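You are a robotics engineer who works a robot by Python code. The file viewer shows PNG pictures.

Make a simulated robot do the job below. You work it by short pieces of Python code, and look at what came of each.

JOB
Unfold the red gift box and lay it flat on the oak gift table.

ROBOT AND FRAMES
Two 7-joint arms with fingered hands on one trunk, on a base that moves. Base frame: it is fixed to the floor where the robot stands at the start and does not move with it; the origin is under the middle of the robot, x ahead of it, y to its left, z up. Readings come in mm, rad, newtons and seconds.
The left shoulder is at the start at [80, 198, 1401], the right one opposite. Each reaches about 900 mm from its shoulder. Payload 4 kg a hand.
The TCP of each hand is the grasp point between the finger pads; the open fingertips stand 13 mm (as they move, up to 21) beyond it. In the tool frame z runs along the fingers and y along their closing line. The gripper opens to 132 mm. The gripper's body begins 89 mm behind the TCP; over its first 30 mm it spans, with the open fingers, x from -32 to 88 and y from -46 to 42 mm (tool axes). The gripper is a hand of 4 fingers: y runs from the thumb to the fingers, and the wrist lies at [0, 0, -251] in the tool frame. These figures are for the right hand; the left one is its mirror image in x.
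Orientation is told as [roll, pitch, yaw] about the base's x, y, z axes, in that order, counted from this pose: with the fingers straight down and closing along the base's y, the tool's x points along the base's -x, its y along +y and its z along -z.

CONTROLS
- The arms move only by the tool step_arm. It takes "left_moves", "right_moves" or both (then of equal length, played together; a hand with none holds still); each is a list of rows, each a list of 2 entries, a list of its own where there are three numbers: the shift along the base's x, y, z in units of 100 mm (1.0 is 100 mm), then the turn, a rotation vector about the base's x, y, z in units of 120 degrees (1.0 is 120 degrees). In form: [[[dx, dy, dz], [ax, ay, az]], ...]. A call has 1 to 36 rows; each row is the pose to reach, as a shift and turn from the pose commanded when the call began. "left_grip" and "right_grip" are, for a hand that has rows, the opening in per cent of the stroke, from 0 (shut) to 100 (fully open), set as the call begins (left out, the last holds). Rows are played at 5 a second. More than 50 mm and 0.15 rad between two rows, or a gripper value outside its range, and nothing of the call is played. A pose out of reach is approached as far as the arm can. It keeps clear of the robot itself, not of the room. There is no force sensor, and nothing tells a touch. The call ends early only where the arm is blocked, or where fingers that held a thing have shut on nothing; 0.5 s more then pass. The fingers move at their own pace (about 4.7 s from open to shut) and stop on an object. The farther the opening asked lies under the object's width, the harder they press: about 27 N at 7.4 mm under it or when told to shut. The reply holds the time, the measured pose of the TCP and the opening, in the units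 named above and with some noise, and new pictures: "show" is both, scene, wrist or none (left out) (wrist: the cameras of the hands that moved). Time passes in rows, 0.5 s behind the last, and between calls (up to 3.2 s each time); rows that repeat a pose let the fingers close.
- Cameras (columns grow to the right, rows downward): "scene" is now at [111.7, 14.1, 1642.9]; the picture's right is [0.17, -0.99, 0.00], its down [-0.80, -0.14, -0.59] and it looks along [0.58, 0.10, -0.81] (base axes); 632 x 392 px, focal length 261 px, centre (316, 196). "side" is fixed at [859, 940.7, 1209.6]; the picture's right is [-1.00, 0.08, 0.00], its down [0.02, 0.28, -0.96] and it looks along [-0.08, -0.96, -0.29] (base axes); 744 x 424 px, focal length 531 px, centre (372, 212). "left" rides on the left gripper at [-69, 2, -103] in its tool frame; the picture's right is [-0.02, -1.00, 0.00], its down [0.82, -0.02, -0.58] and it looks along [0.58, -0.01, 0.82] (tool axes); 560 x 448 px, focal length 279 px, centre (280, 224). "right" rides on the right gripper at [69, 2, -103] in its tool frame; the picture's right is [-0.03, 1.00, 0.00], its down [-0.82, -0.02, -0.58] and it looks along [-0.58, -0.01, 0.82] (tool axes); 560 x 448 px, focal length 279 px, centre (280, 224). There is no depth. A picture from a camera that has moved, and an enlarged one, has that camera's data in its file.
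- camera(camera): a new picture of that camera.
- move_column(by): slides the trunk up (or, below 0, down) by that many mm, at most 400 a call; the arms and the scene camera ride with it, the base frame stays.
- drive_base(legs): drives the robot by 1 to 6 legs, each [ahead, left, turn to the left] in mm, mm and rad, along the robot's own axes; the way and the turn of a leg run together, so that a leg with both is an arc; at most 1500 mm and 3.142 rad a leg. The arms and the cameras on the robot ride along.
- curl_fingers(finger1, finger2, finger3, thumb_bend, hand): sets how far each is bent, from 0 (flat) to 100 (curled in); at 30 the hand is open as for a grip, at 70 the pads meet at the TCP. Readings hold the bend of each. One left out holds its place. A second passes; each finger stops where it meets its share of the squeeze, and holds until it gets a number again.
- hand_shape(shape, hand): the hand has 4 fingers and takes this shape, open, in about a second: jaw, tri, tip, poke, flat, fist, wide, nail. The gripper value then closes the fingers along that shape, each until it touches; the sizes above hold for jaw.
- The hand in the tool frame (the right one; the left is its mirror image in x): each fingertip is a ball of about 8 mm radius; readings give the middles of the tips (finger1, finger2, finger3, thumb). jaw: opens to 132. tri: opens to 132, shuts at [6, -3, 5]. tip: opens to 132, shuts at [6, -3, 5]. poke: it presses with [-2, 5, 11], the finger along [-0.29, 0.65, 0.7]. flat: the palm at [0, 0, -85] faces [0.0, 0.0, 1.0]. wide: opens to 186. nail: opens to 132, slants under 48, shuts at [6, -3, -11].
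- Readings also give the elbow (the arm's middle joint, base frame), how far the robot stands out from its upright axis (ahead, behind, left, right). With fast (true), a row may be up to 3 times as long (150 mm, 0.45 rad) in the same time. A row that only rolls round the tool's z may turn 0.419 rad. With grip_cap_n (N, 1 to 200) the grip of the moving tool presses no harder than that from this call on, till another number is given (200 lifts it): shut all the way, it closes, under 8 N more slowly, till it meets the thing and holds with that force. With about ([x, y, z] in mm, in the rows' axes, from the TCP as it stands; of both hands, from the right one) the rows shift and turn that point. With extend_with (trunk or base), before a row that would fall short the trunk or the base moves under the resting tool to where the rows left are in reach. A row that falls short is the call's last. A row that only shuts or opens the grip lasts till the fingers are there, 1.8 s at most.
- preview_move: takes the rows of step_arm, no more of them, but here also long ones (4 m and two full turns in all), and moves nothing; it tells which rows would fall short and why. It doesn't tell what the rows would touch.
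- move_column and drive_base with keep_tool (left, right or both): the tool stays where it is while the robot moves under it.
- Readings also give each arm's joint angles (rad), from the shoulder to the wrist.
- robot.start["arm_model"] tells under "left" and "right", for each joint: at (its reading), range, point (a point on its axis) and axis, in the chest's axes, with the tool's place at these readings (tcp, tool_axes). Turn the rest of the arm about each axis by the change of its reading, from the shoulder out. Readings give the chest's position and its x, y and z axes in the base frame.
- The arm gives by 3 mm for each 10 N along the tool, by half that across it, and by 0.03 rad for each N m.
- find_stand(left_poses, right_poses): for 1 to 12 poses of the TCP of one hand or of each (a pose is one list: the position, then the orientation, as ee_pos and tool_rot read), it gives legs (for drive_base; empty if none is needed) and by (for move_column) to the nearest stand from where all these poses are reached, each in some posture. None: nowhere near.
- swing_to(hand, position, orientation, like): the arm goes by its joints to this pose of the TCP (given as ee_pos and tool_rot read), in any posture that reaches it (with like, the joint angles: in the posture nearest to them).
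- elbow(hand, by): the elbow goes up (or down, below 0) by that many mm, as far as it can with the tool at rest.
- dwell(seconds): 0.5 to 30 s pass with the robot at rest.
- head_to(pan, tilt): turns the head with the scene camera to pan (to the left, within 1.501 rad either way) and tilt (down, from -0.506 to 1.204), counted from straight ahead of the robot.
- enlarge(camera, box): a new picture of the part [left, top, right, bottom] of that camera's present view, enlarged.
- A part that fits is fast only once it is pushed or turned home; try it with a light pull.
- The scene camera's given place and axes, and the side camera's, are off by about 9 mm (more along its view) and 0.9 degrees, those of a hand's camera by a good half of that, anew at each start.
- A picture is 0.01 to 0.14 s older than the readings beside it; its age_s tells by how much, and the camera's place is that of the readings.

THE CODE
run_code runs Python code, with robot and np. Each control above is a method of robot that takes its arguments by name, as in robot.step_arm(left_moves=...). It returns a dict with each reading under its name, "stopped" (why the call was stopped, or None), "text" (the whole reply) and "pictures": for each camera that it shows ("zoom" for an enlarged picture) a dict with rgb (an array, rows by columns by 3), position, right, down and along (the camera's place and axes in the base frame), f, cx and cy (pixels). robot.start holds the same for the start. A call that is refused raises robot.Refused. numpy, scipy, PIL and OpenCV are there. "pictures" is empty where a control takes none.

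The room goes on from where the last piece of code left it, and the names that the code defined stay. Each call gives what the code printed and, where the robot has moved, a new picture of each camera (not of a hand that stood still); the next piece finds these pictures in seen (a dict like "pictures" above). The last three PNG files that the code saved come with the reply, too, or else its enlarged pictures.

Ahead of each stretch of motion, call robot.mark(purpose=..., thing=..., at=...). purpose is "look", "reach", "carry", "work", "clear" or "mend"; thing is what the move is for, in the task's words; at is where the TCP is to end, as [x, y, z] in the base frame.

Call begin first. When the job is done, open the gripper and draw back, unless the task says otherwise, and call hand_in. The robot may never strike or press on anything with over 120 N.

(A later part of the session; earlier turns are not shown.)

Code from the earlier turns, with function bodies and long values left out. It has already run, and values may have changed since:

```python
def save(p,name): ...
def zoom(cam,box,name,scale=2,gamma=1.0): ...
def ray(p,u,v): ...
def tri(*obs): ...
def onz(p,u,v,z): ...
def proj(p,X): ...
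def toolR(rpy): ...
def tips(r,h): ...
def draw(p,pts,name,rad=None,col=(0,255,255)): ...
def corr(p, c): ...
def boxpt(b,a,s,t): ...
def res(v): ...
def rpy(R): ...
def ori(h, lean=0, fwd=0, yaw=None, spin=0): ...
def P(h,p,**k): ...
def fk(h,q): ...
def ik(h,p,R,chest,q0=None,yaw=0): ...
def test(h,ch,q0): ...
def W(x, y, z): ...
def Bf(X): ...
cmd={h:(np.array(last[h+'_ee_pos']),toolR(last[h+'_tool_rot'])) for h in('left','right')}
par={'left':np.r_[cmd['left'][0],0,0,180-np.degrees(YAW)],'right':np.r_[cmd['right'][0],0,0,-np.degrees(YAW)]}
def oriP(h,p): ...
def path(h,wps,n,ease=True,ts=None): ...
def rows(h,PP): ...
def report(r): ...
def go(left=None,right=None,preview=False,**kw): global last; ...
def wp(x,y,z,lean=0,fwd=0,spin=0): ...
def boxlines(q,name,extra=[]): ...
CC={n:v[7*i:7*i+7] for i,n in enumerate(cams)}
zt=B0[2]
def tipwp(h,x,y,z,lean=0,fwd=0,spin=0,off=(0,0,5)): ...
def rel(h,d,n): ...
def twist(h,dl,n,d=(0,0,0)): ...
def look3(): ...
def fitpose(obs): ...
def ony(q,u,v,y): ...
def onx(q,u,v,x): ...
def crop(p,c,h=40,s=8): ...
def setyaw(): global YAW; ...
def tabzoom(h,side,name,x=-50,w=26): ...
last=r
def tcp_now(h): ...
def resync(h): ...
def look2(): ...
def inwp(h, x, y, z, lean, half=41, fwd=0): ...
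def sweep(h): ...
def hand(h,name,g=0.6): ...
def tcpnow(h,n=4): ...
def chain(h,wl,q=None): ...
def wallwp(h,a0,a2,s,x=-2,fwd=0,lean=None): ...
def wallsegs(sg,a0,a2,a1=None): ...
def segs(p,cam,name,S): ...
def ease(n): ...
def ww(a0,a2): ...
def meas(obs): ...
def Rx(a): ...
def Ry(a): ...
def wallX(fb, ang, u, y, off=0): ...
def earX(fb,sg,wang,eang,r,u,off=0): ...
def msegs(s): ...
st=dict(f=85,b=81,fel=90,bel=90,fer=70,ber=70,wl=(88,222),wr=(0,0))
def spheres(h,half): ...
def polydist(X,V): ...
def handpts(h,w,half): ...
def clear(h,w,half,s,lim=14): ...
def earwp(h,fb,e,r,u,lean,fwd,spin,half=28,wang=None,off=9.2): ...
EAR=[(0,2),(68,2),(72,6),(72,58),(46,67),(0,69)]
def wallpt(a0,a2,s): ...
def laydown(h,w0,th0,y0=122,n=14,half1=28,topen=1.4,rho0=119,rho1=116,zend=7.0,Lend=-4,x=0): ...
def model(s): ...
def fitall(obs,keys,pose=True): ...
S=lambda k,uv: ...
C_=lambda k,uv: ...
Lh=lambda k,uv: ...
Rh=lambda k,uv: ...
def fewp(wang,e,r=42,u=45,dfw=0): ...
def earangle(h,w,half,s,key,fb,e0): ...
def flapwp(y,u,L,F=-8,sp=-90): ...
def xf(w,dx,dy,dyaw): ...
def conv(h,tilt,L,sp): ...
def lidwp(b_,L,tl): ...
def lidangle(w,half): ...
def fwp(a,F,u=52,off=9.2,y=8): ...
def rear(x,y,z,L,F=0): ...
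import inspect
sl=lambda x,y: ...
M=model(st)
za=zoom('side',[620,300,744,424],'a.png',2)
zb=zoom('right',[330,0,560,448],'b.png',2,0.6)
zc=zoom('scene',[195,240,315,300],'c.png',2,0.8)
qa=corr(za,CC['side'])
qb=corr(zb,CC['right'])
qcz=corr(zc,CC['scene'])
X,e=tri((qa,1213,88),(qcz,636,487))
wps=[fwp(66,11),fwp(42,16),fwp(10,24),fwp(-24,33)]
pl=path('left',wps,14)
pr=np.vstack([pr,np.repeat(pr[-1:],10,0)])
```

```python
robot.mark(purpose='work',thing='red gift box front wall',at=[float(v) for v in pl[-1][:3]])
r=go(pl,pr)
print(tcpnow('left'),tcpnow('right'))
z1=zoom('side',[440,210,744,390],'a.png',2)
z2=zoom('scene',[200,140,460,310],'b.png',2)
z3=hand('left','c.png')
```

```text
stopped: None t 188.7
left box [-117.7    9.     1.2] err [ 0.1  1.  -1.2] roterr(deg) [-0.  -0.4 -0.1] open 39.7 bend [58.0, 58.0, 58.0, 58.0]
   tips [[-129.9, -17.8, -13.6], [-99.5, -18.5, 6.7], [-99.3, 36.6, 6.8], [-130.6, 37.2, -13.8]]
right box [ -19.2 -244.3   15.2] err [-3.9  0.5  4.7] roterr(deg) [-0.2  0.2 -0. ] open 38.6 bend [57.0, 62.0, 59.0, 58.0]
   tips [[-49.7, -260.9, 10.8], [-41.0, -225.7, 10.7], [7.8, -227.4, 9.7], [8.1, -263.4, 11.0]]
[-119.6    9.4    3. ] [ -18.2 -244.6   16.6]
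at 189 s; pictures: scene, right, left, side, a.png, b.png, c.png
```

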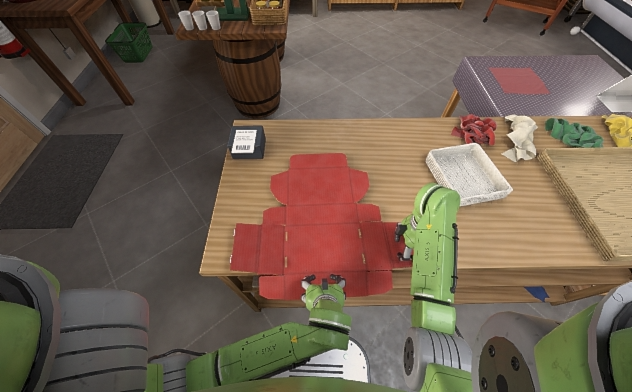

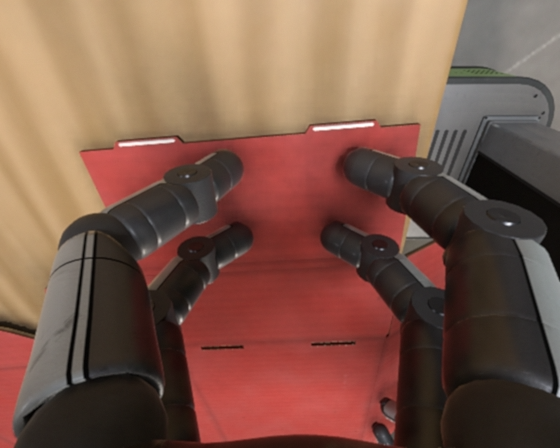

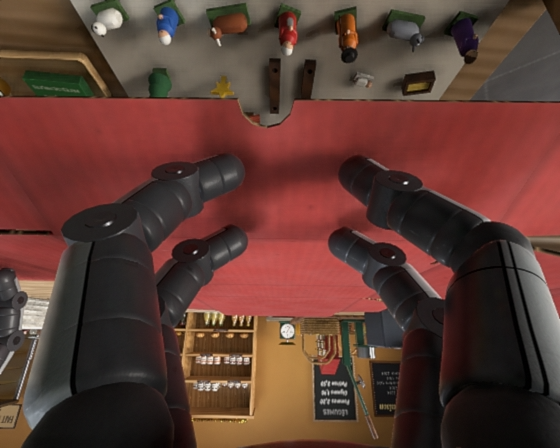

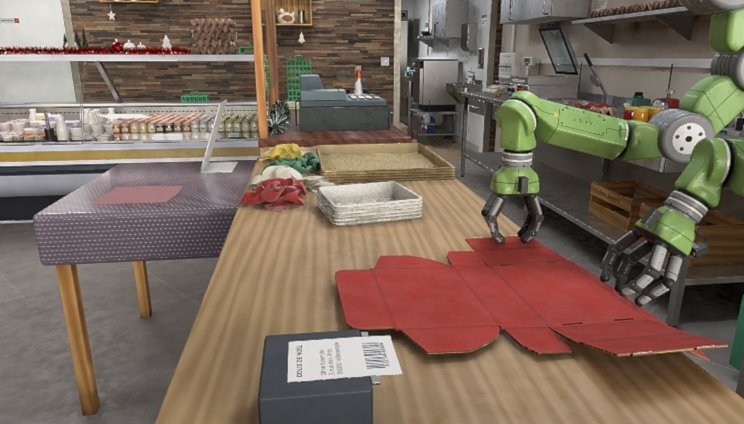

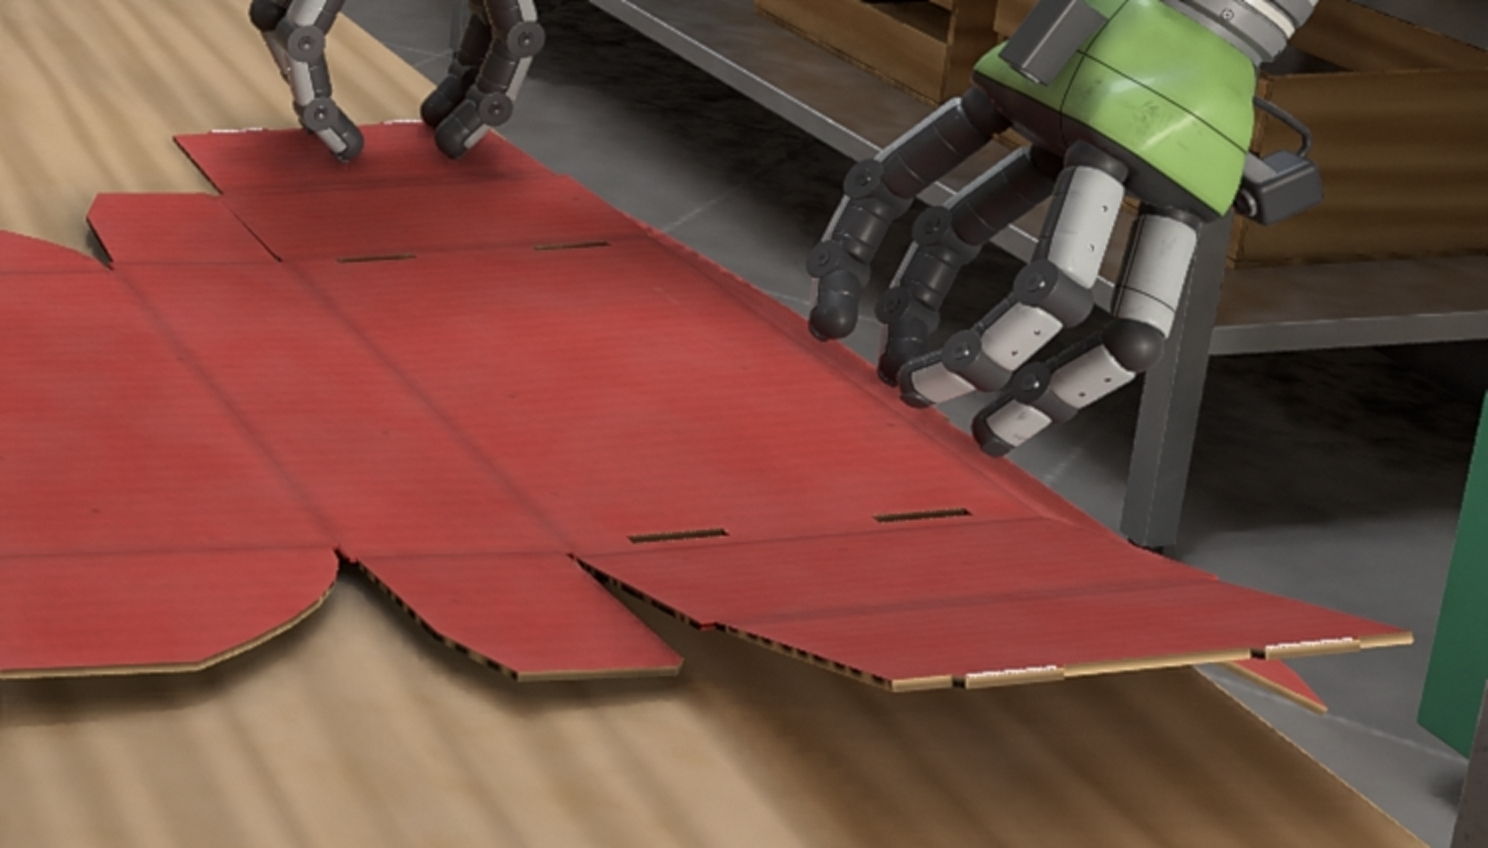

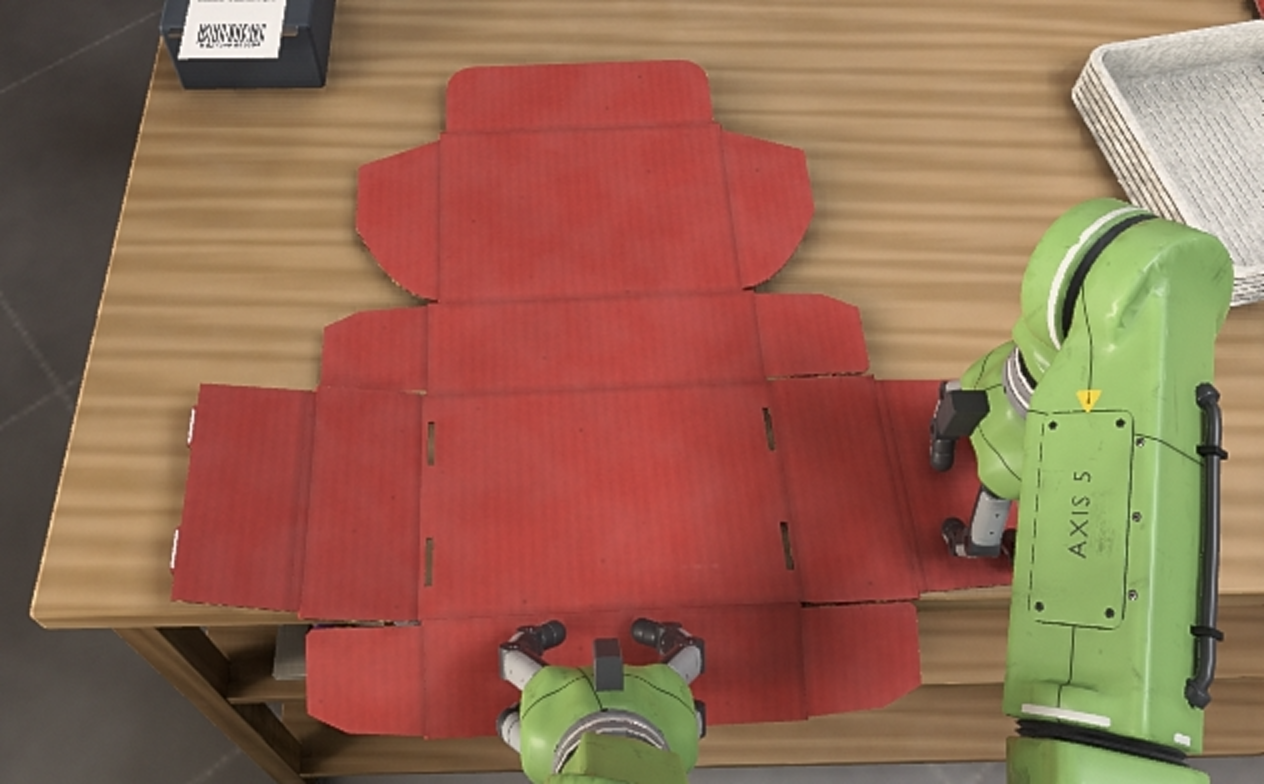

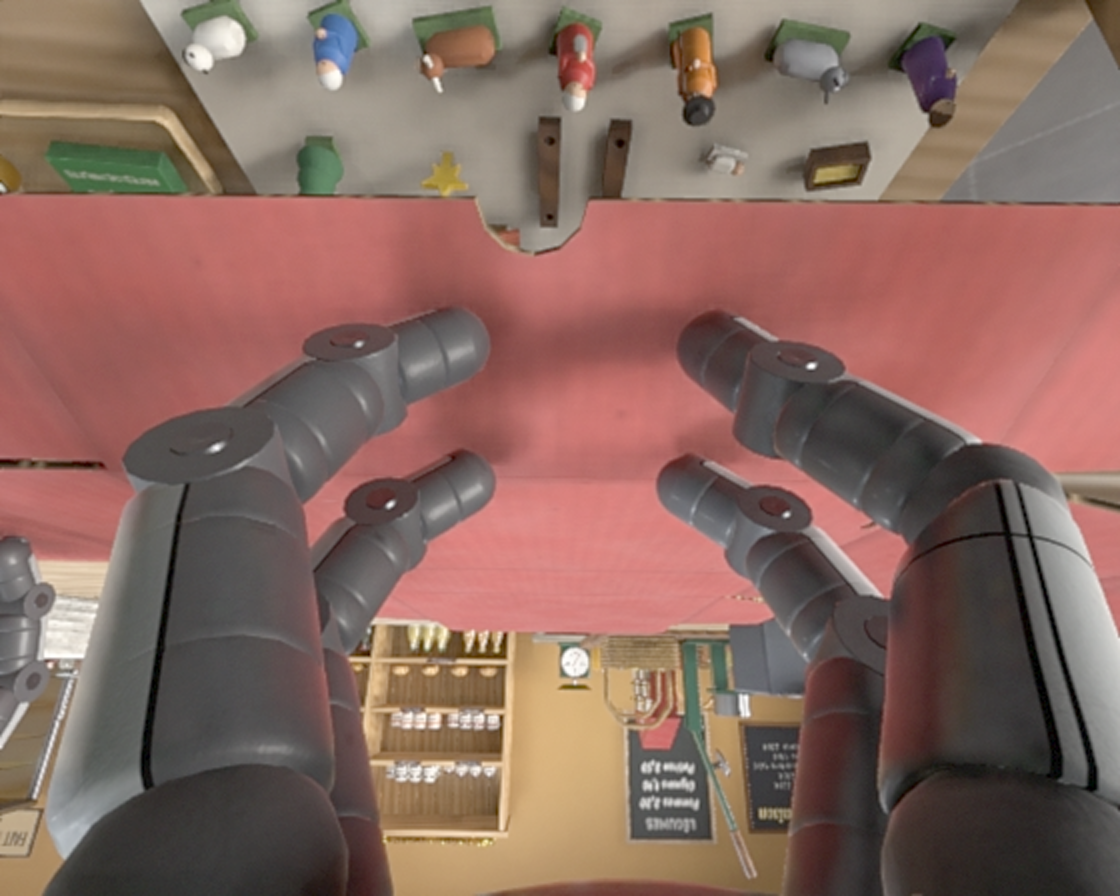

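```python
obs=[('side',z1,sl(58,117),(630,540)),('side',z1,sl(26,117),(727,533)),('side',z1,sl(-26,117),(876,519)),('side',z1,sl(-58,117),(969,513)),
('side',z1,sl(58,-117),(340,261)),('side',z1,sl(26,-117),(414,258)),('side',z1,sl(-26,-117),(534,248)),('side',z1,sl(-58,-117),(607,244)),
('scene',z2,sl(58,117),(431,422)),('scene',z2,sl(26,117),(430,465)),('scene',z2,sl(-26,117),(429,538)),('scene',z2,sl(-58,117),(428,586)),('scene',z2,sl(58,-117),(766,408)),('scene',z2,sl(26,-117),(772,450)),('scene',z2,sl(-26,-117),(784,522)),('scene',z2,sl(-58,-117),(790,569)),
('side',z1,('il',2),(892,686)),('side',z1,('il',3),(1412,638)),('scene',z2,('il',2),(201,384)),('scene',z2,('il',3),(171,599)),('side',z1,('ol',2),(700,626)),('scene',z2,('ol',2),(317,388)),
('side',z1,('fel',3),(1325,711)),('scene',z2,('fel',3),(307,714)),('scene',z2,('fel',4),(346,733)),('scene',z2,('fel',2),(306,632)),('scene',z2,('front',2),(422,738)),('scene',z2,('front',1),(809,720)),('scene',z2,('fer',3),(921,683)),('scene',z2,('fer',4),(884,706))]
st['f']=-24
fitall(obs,['wl','f','fel'])
qs=corr(z1,CC['side']); qc=corr(z2,CC['scene']); ql=corr(z3,CC['left'])
print(Bf(tri((qs,1325,711),(qc,307,714))[0]))
for a,b in [((630,540),(431,422)),((969,513),(428,586)),((340,261),(766,408)),((607,244),(790,569))]: print(np.round(Bf(tri((qs,*a),(qc,*b))[0]),1))
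segs(z1,'side','a.png',msegs(st)); segs(z2,'scene','b.png',msegs(st)); segs(z3,'left','c.png',msegs(st))
```

```text
pose [469.7 132.7] 4.45 {'wl': [12.6, 18.4], 'f': -23.3, 'fel': -7.7} 
res [ 0.6  0.7  0.1  0.4  1.1  0.8  0.9  0.3 -0.3  0.7  0.5  0.   1.1  0.9  1.5  0.6 -0.3 -0.3 -0.1 -0.5 -0.3 -0.2 -0.2 -0.2 -0.6 -0.9 -0.3 -0.9 -0.9 -0.6 -0.  -0.4 -1.7
  0.1 -1.4 -0.3  2.3  0.3  2.5  1.6 -0.7 -0.2  2.7 -0.2  1.  -0.4  3.8  2.3  4.5 -0.8  4.1  0.   2.   0.4 -0.3 -0.5 -1.7  3.8 -2.8  0.2]
[-125.7  194.3  -29.4]
[ 57.9 116.4   1.8]
[-57.9 116.5   1.4]
[  57.1 -117.6    1.8]
[ -57.7 -117.6    1.5]
at 189 s; pictures: a.png, b.png, c.png
```

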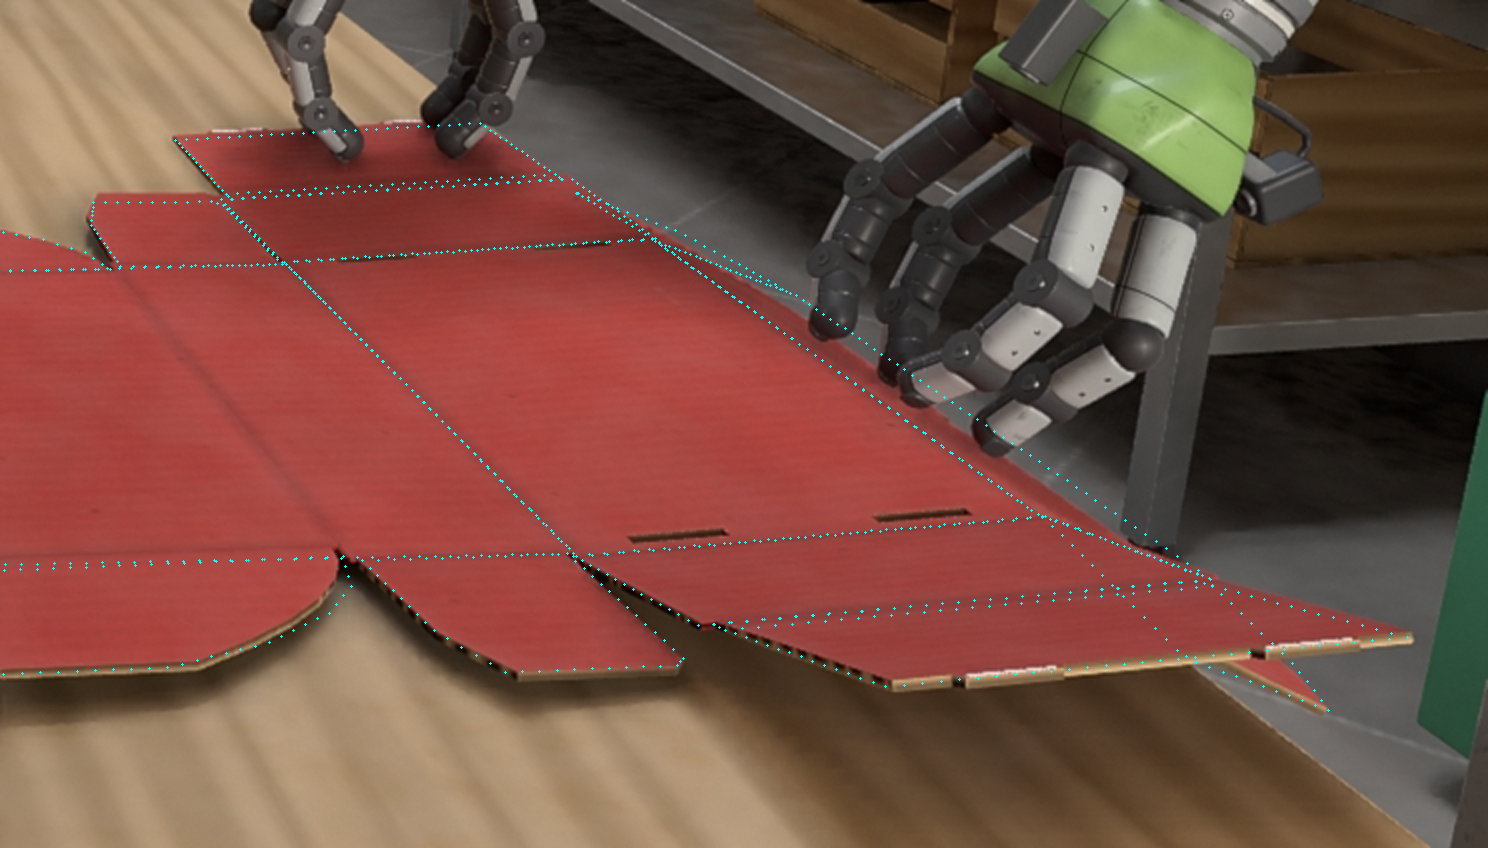

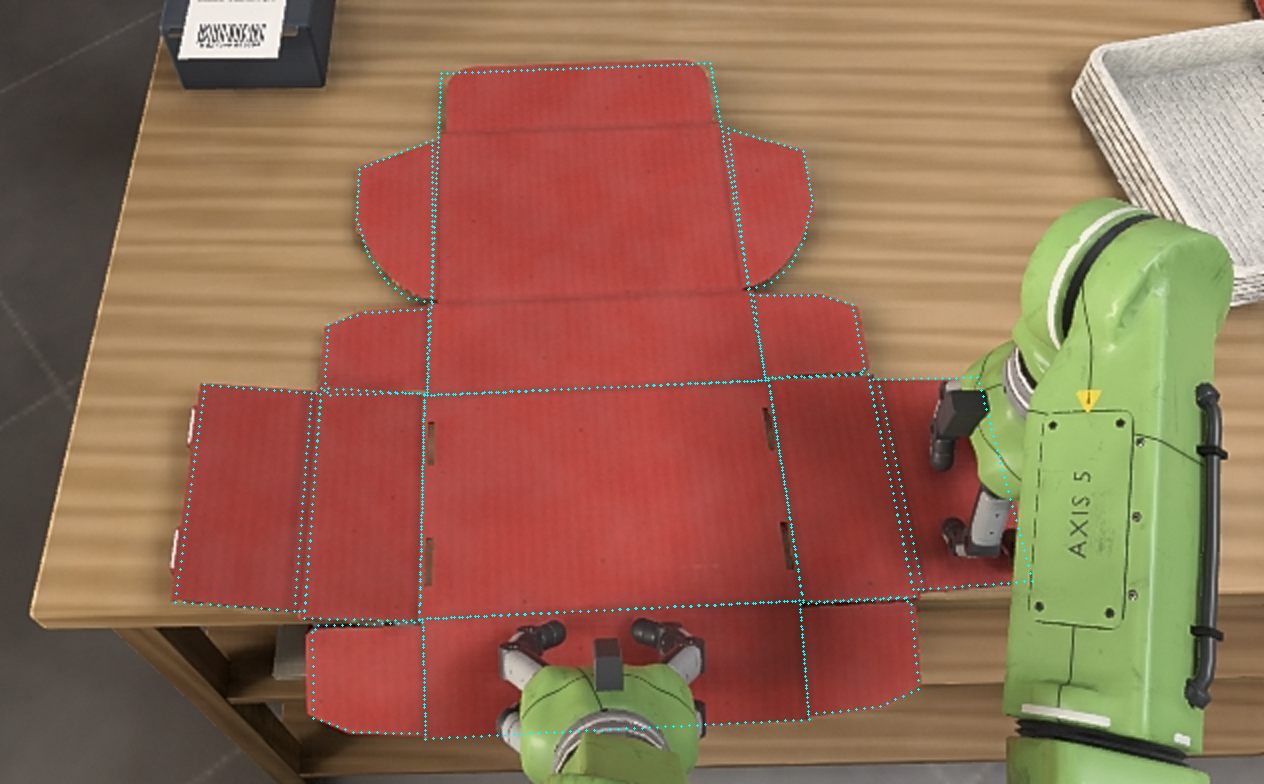

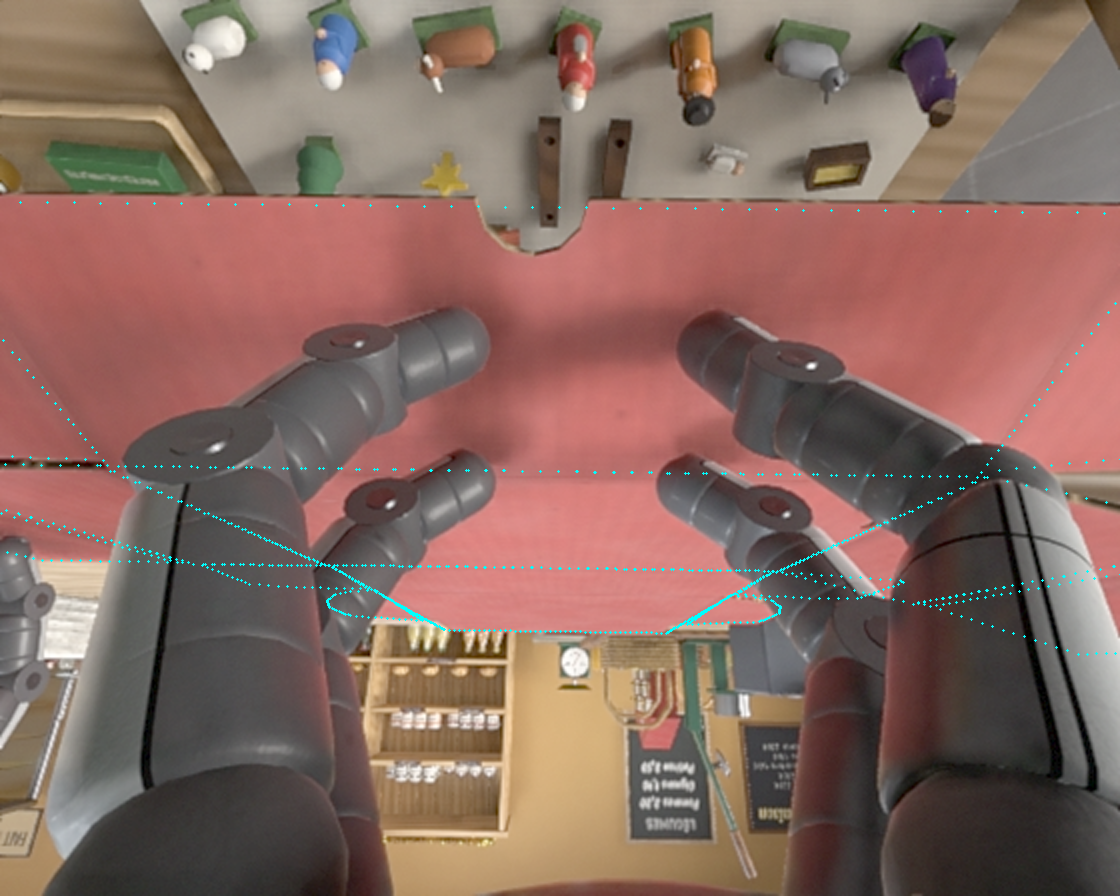

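```python
t=Bf(par['left'][:3]+oriP('left',par['left'])@np.array([-18,0,5.])); v=np.array([-(t[0]+79),t[2]-1.5]); u0=np.sqrt(v@v-9.2**2); a0=np.degrees(np.arctan2(v[1],v[0])-np.arcsin(9.2/np.linalg.norm(v))); print(t,u0,a0,par['left'])
sp=par['left'][5]
def fw2(a,F): return tipwp('left',*wallX(-1,a,u0,t[1],9.2),0,F,sp,off=(-18,0,5))
R0=oriP('left',wp(0,0,0,0,0,0)); print(np.round(R0,2))
oy=28*np.sign(R0[1,1]); ox=18*np.sign(R0[0,0])
def owp(x,y,z,L,F): return tipwp('left',x,y,z,L,F,0,off=(ox,oy,5))
wps=[fw2(-12,31),fw2(6,28),owp(-98,60,32,6,23),owp(-104,150,30,24,14),owp(-108,208,14,39,8),owp(-108,212,-20,45,5)]
pl=path('left',wps,16,ts=[0.14,0.30,0.43,0.62,0.83,1])
s=dict(st); s['f']=3
for w in pl: print(np.round(Bf(w[:3])),np.round(w[3:]),clear('left',w,28,s))
go(pl,preview=True)
```

```text
[-124.2    8.7  -11.6] 46.1727661194699 -27.416803971280103 [357.6 132.4 824.5   0.   33.   -1. ]
[[ 1.   0.1  0. ]
 [ 0.1 -1.   0. ]
 [ 0.   0.  -1. ]]
[-125.    8.   -1.] [ 0. 33. -1.] front:outR -9, table:inR -24
[-138.    8.   -4.] [ 0. 32. -1.] front:inF -9, table:inR -26
[-144.    8.   -4.] [ 0. 31. -1.] front:inF -9, table:inR -27
[-144.    8.   -1.] [ 0. 30. -1.] front:outF -8, table:inR -23
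[-143.    8.    7.] [ 0. 29. -1.] front:inF -2, table:inR -15
[-126.   25.   22.] [ 1. 27. -1.] front:inR -6, table:inR -0
[-86.  85.  39.] [ 5. 23. -0.] front:inR 13
[-85. 128.  37.] [12. 20.  0.] fel:inR 13, ol:inF 12, table:inR 12
[-89. 165.  30.] [20. 16.  0.] fel:inR 8, ol:inF -7, sl:inF -7, il:inF -6, table:inR 3
[-91. 192.  23.] [27. 13.  0.] fel:inR 13, ol:outF 13, sl:inF 14, il:inF 3, table:inR -6
[-92. 217.  15.] [33. 11.  0.] ol:outF 2, sl:outF 1, il:outF 1, table:inR -15
[-93. 233.   6.] [37.  9.  0.] ol:outF 10, sl:outF 3, il:outF -7, table:inR -24
[-93. 236.  -4.] [40.  7.  0.] ol:outF 13, sl:outF 7, il:outF -8, table:inR -35
[-93. 237. -15.] [43.  6.  0.] fel:outR 11, sl:outF 10, il:outF -10, table:inR -46
[-93. 237. -26.] [44.  6.  0.] fel:outR 11, sl:outF 12, il:outF -9, table:inR -58
[-93. 237. -36.] [45.  5.  0.] fel:outR 13, sl:outF 14, il:outF -10, table:inR -68
left hand would fall short: row 7, 8, 9, 10, 11, 12, 13, 14, 15, 16 (row 7: joint 7 at its end (1 is at the shoulder); short by 36.0 mm and 0.052 rad; another posture of the arm reaches the last pose; with extend_with the robot looks for a place from which the rows are in reach)
left fingertips at the last pose, as now bent (base frame): [[375.0, 381.0, 763.0], [339.0, 375.0, 762.0], [347.0, 336.0, 802.0], [383.0, 343.0, 802.0]]
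at 189 s; pictures: scene, side
```

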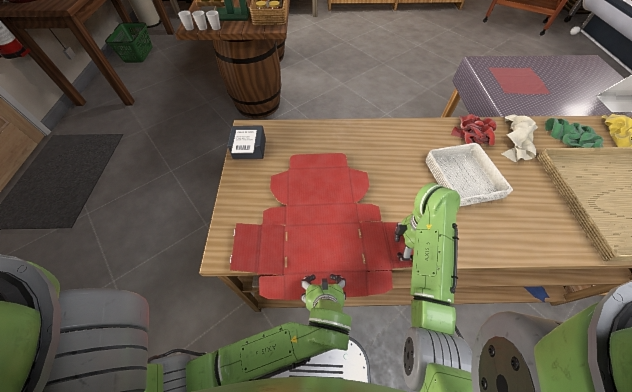

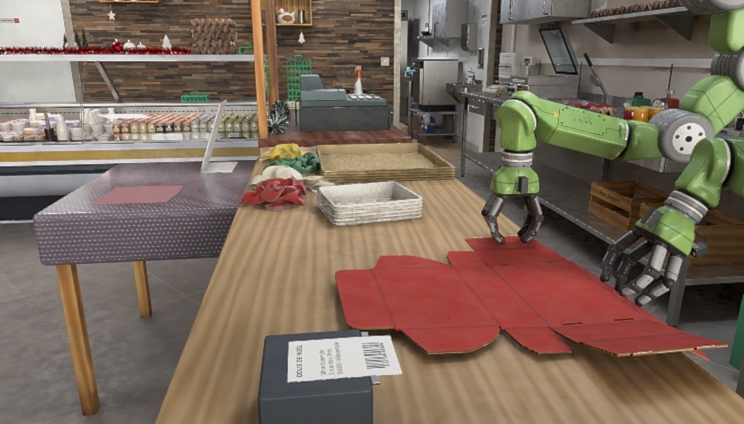

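```python
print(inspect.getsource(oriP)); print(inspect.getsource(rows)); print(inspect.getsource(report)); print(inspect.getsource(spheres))
import types
names=set()
def collect(c):
    names.update(c.co_names)
    for k in c.co_consts:
        if isinstance(k,types.CodeType): collect(k)
for fn in [oriP,rows,report,spheres,go,path,rel,tipwp,wp,W,Bf,wallX,earX,model,clear,polydist,corr,proj,tri,onz,segs,msegs]: collect(fn.__code__)
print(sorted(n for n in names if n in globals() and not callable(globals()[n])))
R0=np.diag([-1.,1,-1])
for h in('left','right'): print(h,np.abs(oriP(h,par[h])-cmd[h][1]).max())
```

```text
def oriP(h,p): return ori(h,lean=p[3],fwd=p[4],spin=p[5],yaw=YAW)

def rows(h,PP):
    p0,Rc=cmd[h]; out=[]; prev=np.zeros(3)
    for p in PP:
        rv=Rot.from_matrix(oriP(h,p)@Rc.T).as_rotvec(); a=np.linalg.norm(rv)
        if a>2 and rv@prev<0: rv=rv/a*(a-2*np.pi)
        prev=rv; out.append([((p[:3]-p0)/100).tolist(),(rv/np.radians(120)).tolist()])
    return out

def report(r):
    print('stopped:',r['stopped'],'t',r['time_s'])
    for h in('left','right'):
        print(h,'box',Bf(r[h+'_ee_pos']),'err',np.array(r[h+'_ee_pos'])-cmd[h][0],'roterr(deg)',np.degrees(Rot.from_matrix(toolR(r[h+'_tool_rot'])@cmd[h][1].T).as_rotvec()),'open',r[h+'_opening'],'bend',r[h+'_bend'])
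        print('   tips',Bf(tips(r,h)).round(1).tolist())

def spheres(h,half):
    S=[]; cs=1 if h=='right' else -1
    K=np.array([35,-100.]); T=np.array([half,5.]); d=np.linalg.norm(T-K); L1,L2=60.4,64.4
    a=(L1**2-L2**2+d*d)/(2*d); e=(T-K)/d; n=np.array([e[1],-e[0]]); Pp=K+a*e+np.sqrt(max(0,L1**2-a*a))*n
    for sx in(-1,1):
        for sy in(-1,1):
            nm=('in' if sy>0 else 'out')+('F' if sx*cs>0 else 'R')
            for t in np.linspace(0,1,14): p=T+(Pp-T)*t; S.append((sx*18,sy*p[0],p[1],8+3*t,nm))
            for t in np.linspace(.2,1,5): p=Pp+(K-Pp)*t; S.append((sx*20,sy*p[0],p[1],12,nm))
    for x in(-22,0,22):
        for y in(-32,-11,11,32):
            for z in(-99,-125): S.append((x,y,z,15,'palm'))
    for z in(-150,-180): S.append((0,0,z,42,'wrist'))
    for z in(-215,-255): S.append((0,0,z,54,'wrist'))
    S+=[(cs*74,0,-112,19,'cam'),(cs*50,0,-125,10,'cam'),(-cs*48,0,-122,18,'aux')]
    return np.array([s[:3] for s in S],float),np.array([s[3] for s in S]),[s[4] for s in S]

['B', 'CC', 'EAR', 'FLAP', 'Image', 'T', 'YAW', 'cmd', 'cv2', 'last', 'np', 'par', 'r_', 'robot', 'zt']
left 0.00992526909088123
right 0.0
at 189 s; pictures: none, as the robot has not moved
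```

```python
print(last['left_joints'] if 'left_joints' in last else [k for k in last.keys()])
print([ (np.round(j['range'],2)) for j in robot.start['arm_model']['left']['joints']] if 'joints' in robot.start['arm_model']['left'] else robot.start['arm_model']['left'].keys())
wps=[fw2(-12,31),fw2(6,28),owp(-98,60,44,6,23),owp(-104,150,34,24,14),owp(-108,208,14,39,8),owp(-108,212,-20,45,5)]
pl=path('left',wps,16,ts=[0.14,0.30,0.43,0.62,0.83,1])
s=dict(st); s['f']=3
for w in pl: print(np.round(Bf(w[:3])),np.round(w[3:]),clear('left',w,28,s))
go(pl,preview=True)
```

```text
['stopped', 'text', 'time_s', 'left_ee_pos', 'left_tool_rot', 'left_opening', 'left_shape', 'left_bend', 'left_fingertips', 'left_joint angles', 'left_elbow', 'right_ee_pos', 'right_tool_rot', 'right_opening', 'right_shape', 'right_bend', 'right_fingertips', 'right_joint angles', 'right_elbow', "left joints allow a turn about the tool's z of", "right joints allow a turn about the tool's z of", 'trunk travel left (down, up)', 'robot x, y, heading', 'stands out', 'chest position', 'chest axes', 'head pan, tilt', 'pictures']
dict_keys(['at', 'range', 'point', 'axis', 'slides', 'tcp', 'tool_axes'])
[-113.    8.    6.] [ 0. 33. -1.] floor:outR 9, front:inF -9, table:inF -17
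[-113.    8.   10.] [ 0. 32. -1.] floor:outR 12, front:outF -9, table:inF -12
[-113.    8.   14.] [ 0. 31. -1.] front:inF -9, table:inF -8
[-112.    8.   19.] [ 0. 30. -1.] front:inF -7, table:inF -2
[-111.    8.   25.] [ 0. 29. -1.] front:inF -1, table:inF 4
[-112.   12.   34.] [ 1. 27. -1.] front:outF 9, table:outF 14
[-116.   30.   44.] [ 5. 23. -0.] 
[-119.   61.   45.] [12. 20.  0.] 
[-122.  106.   46.] [20. 16.  0.] 
[-124.  138.   45.] [27. 13.  0.] 
[-125.  165.   42.] [33. 11.  0.] table:outF 12
[-126.  184.   36.] [37.  9.  0.] fel:outF 13, table:outF 5
[-126.  190.   30.] [40.  7.  0.] fel:outF 11, table:outF -1
[-126.  193.   21.] [43.  6.  0.] fel:outF 9, table:outF -11
[-126.  194.   11.] [44.  6.  0.] fel:outF 12, table:outF -21
[-126.  195.    2.] [45.  5.  0.] fel:inF 10, table:outF -30
left hand would fall short: row 10, 11, 12, 13, 14, 15, 16 (row 10: the arm would meet the robot's body; short by 7.0 mm and 0.035 rad; another posture of the arm reaches the last pose; with extend_with the robot looks for a place from which the rows are in reach)
left fingertips at the last pose, as now bent (base frame): [[314.0, 292.0, 838.0], [350.0, 296.0, 841.0], [347.0, 336.0, 802.0], [310.0, 331.0, 799.0]]
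at 189 s; pictures: scene, side
```

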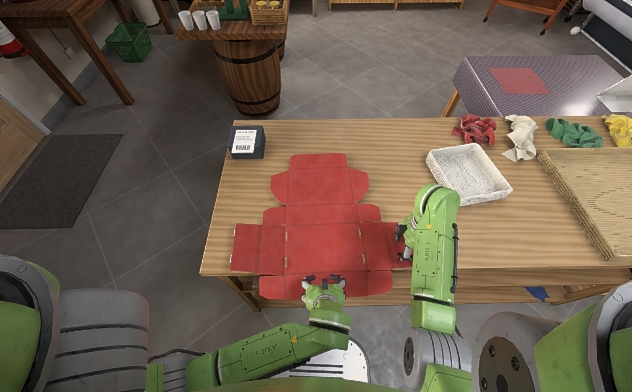

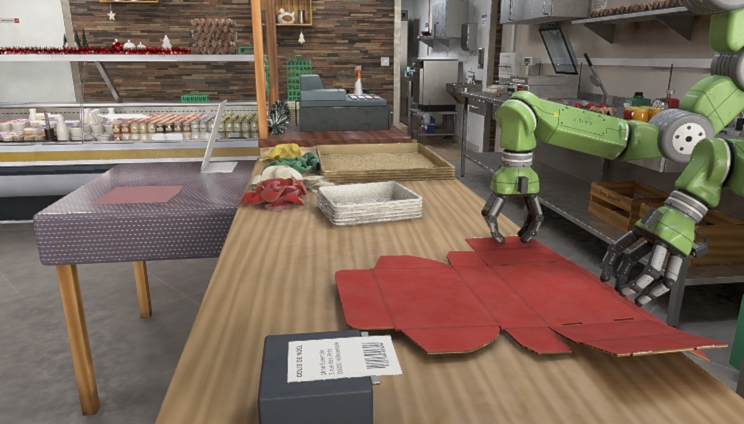

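```python
print(last['left_joint angles'],last['left_elbow'],last['trunk travel left (down, up)'],last['chest position'],last['stands out']); print(np.round(robot.start['arm_model']['left']['range'],2))
def pv(P,h='left'):
    return robot.preview_move(**{h+'_moves':rows(h,P)})['text'].split('\n')[0][:170]
def owp(x,y,z,L,F,S_=0): return tipwp('left',x,y,z,L,F,S_,off=(18,-28,5))
for L,F,S_ in [(45,0,0),(45,-8,0),(35,0,0),(30,8,0),(45,20,0),(30,25,0),(45,5,-20),(45,5,20),(30,5,-25),(55,10,0)]:
    wps=[fw2(-12,31),fw2(6,28),owp(-98,60,44,L*.13,20+F*.3,S_*.2),owp(-104,150,34,L*.53,8+F*.7,S_*.6),owp(-108,208,14,L*.87,2+F,S_*.9),owp(-108,212,-20,L,F,S_)]
    P=path('left',wps,16,ts=[0.14,0.30,0.43,0.62,0.83,1]); print(L,F,S_,pv(P))
```

```text
[-1.222, -0.55, 0.414, 1.868, 0.045, -1.881, 0.272] [114.7, 411.9, 1020.4] [-747.0, 93.0] [59.8, 146.8, 1333.7] [478.0, 275.0, 362.0, 353.0]
[[-1.9  1.9]
 [-1.1  2.2]
 [-0.5  1.7]
 [ 0.   2.6]
 [-2.9  2.9]
 [-2.9  2.9]
 [-3.   3. ]]
45 0 0 left hand would fall short: row 10, 11, 12, 13, 14, 15, 16 (row 10: the arm would meet the robot's body; short by 11.0 mm and 0.052 rad; another posture of the arm reache
45 -8 0 left hand would fall short: row 10, 11, 12, 13, 14, 15, 16 (row 10: the arm would meet the robot's body; short by 11.0 mm and 0.052 rad; another posture of the arm reache
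35 0 0 left hand would fall short: row 11, 12, 13, 14, 15, 16 (row 11: the arm would meet the robot's body; short by 25.0 mm and 0.087 rad; another posture of the arm reaches th
30 8 0 left hand would fall short: row 11, 12, 13, 14, 15, 16 (row 11: the arm would meet the robot's body; short by 10.0 mm and 0.035 rad; no clear posture reaches the last pos
45 20 0 left hand would fall short: row 10, 11, 12, 13, 14, 15, 16 (row 10: the arm would meet the robot's body; short by 4.0 mm and 0.017 rad; another posture of the arm reaches
30 25 0 left hand would fall short: row 11, 12, 13, 14, 15, 16 (row 11: the arm would meet the robot's body; short by 7.0 mm and 0.017 rad; the last pose is in reach with the tru
45 5 -20 left hand would fall short: row 10, 11, 12, 13, 14, 15, 16 (row 10: the arm would meet the robot's body; short by 8.0 mm and 0.035 rad; another posture of the arm reaches
45 5 20 left hand would fall short: row 10, 11, 12, 13, 14, 15, 16 (row 10: the arm would meet the robot's body; short by 8.0 mm and 0.035 rad; another posture of the arm reaches
30 5 -25 left hand would fall short: row 11, 12, 13, 14, 15, 16 (row 11: the arm would meet the robot's body; short by 15.0 mm and 0.052 rad; no clear posture reaches the last pos
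55 10 0 left hand would fall short: row 10, 11, 12, 13, 14, 15, 16 (row 10: the arm would meet the robot's body; short by 18.0 mm and 0.087 rad; another posture of the arm reache
at 189 s; pictures: scene, side
```

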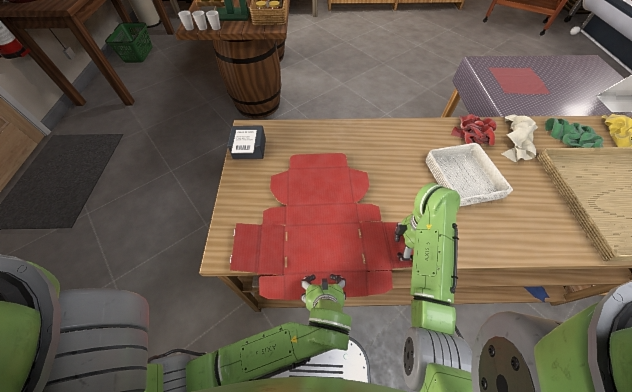

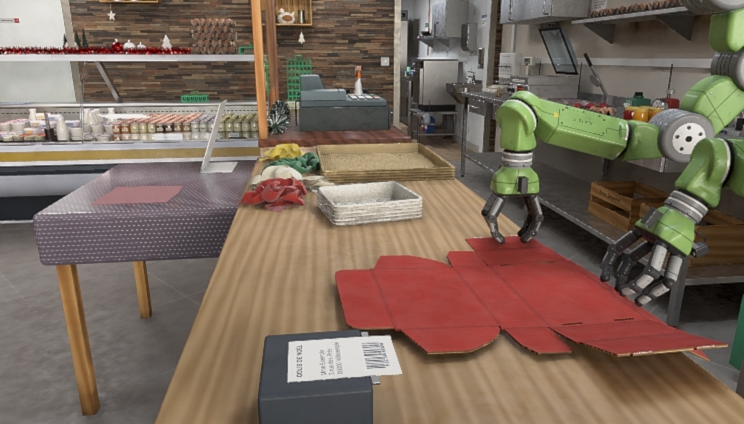

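```python
pl=path('left',[fw2(-12,31),fw2(6,27),owp(-96,64,42,4,20)],8,ts=[0.30,0.64,1])
s=dict(st); s['f']=6
for w in pl: print(np.round(Bf(w[:3])),np.round(w[3:]),clear('left',w,28,s))
print(pv(pl))
robot.mark(purpose='clear',thing='red gift box front wall',at=[float(v) for v in pl[-1][:3]])
r=go(pl)
z1=zoom('side',[440,210,744,390],'a.png',2)
z2=zoom('scene',[200,140,460,310],'b.png',2)
z3=hand('left','c.png')
```

```text
[-113.    8.    6.] [ 0. 33. -1.] floor:outR 9, front:outF -9, table:inF -16
[-113.    8.   10.] [ 0. 32. -1.] floor:outR 12, front:inF -10, table:inF -12
[-113.    8.   16.] [ 0. 31. -1.] front:outF -9, table:inF -6
[-111.    8.   22.] [ 0. 29. -1.] front:inF -6, table:inF 1
[-110.    8.   28.] [ 0. 27. -1.] front:inF 0, table:inF 8
[-111.   15.   34.] [ 1. 24. -1.] front:outF 7, table:outF 14
[-113.   26.   39.] [ 3. 22. -0.] front:outF 11
[-115.   36.   42.] [ 4. 20.  0.] front:outF 14
every row is in reach
stopped: None t 191.5
left box [-112.3   35.1   40.9] err [ 2.3 -0.7 -1.6] roterr(deg) [-0.  -0.2 -0.3] open 40.3 bend [58.0, 58.0, 58.0, 58.0]
   tips [[-127.8, 7.6, 31.1], [-93.5, 7.6, 44.0], [-93.1, 62.6, 40.3], [-127.8, 62.0, 28.4]]
right box [ -18.  -245.7   15.5] err [-4.1  0.5  5. ] roterr(deg) [ 0.1 -0.1  0. ] open 40.7 bend [58.0, 56.0, 58.0, 58.0]
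   tips [[-45.6, -262.0, 11.3], [-48.0, -225.1, 10.3], [11.3, -229.3, 10.7], [9.0, -265.2, 11.3]]
at 191 s; pictures: scene, left, side, a.png, b.png, c.png
```

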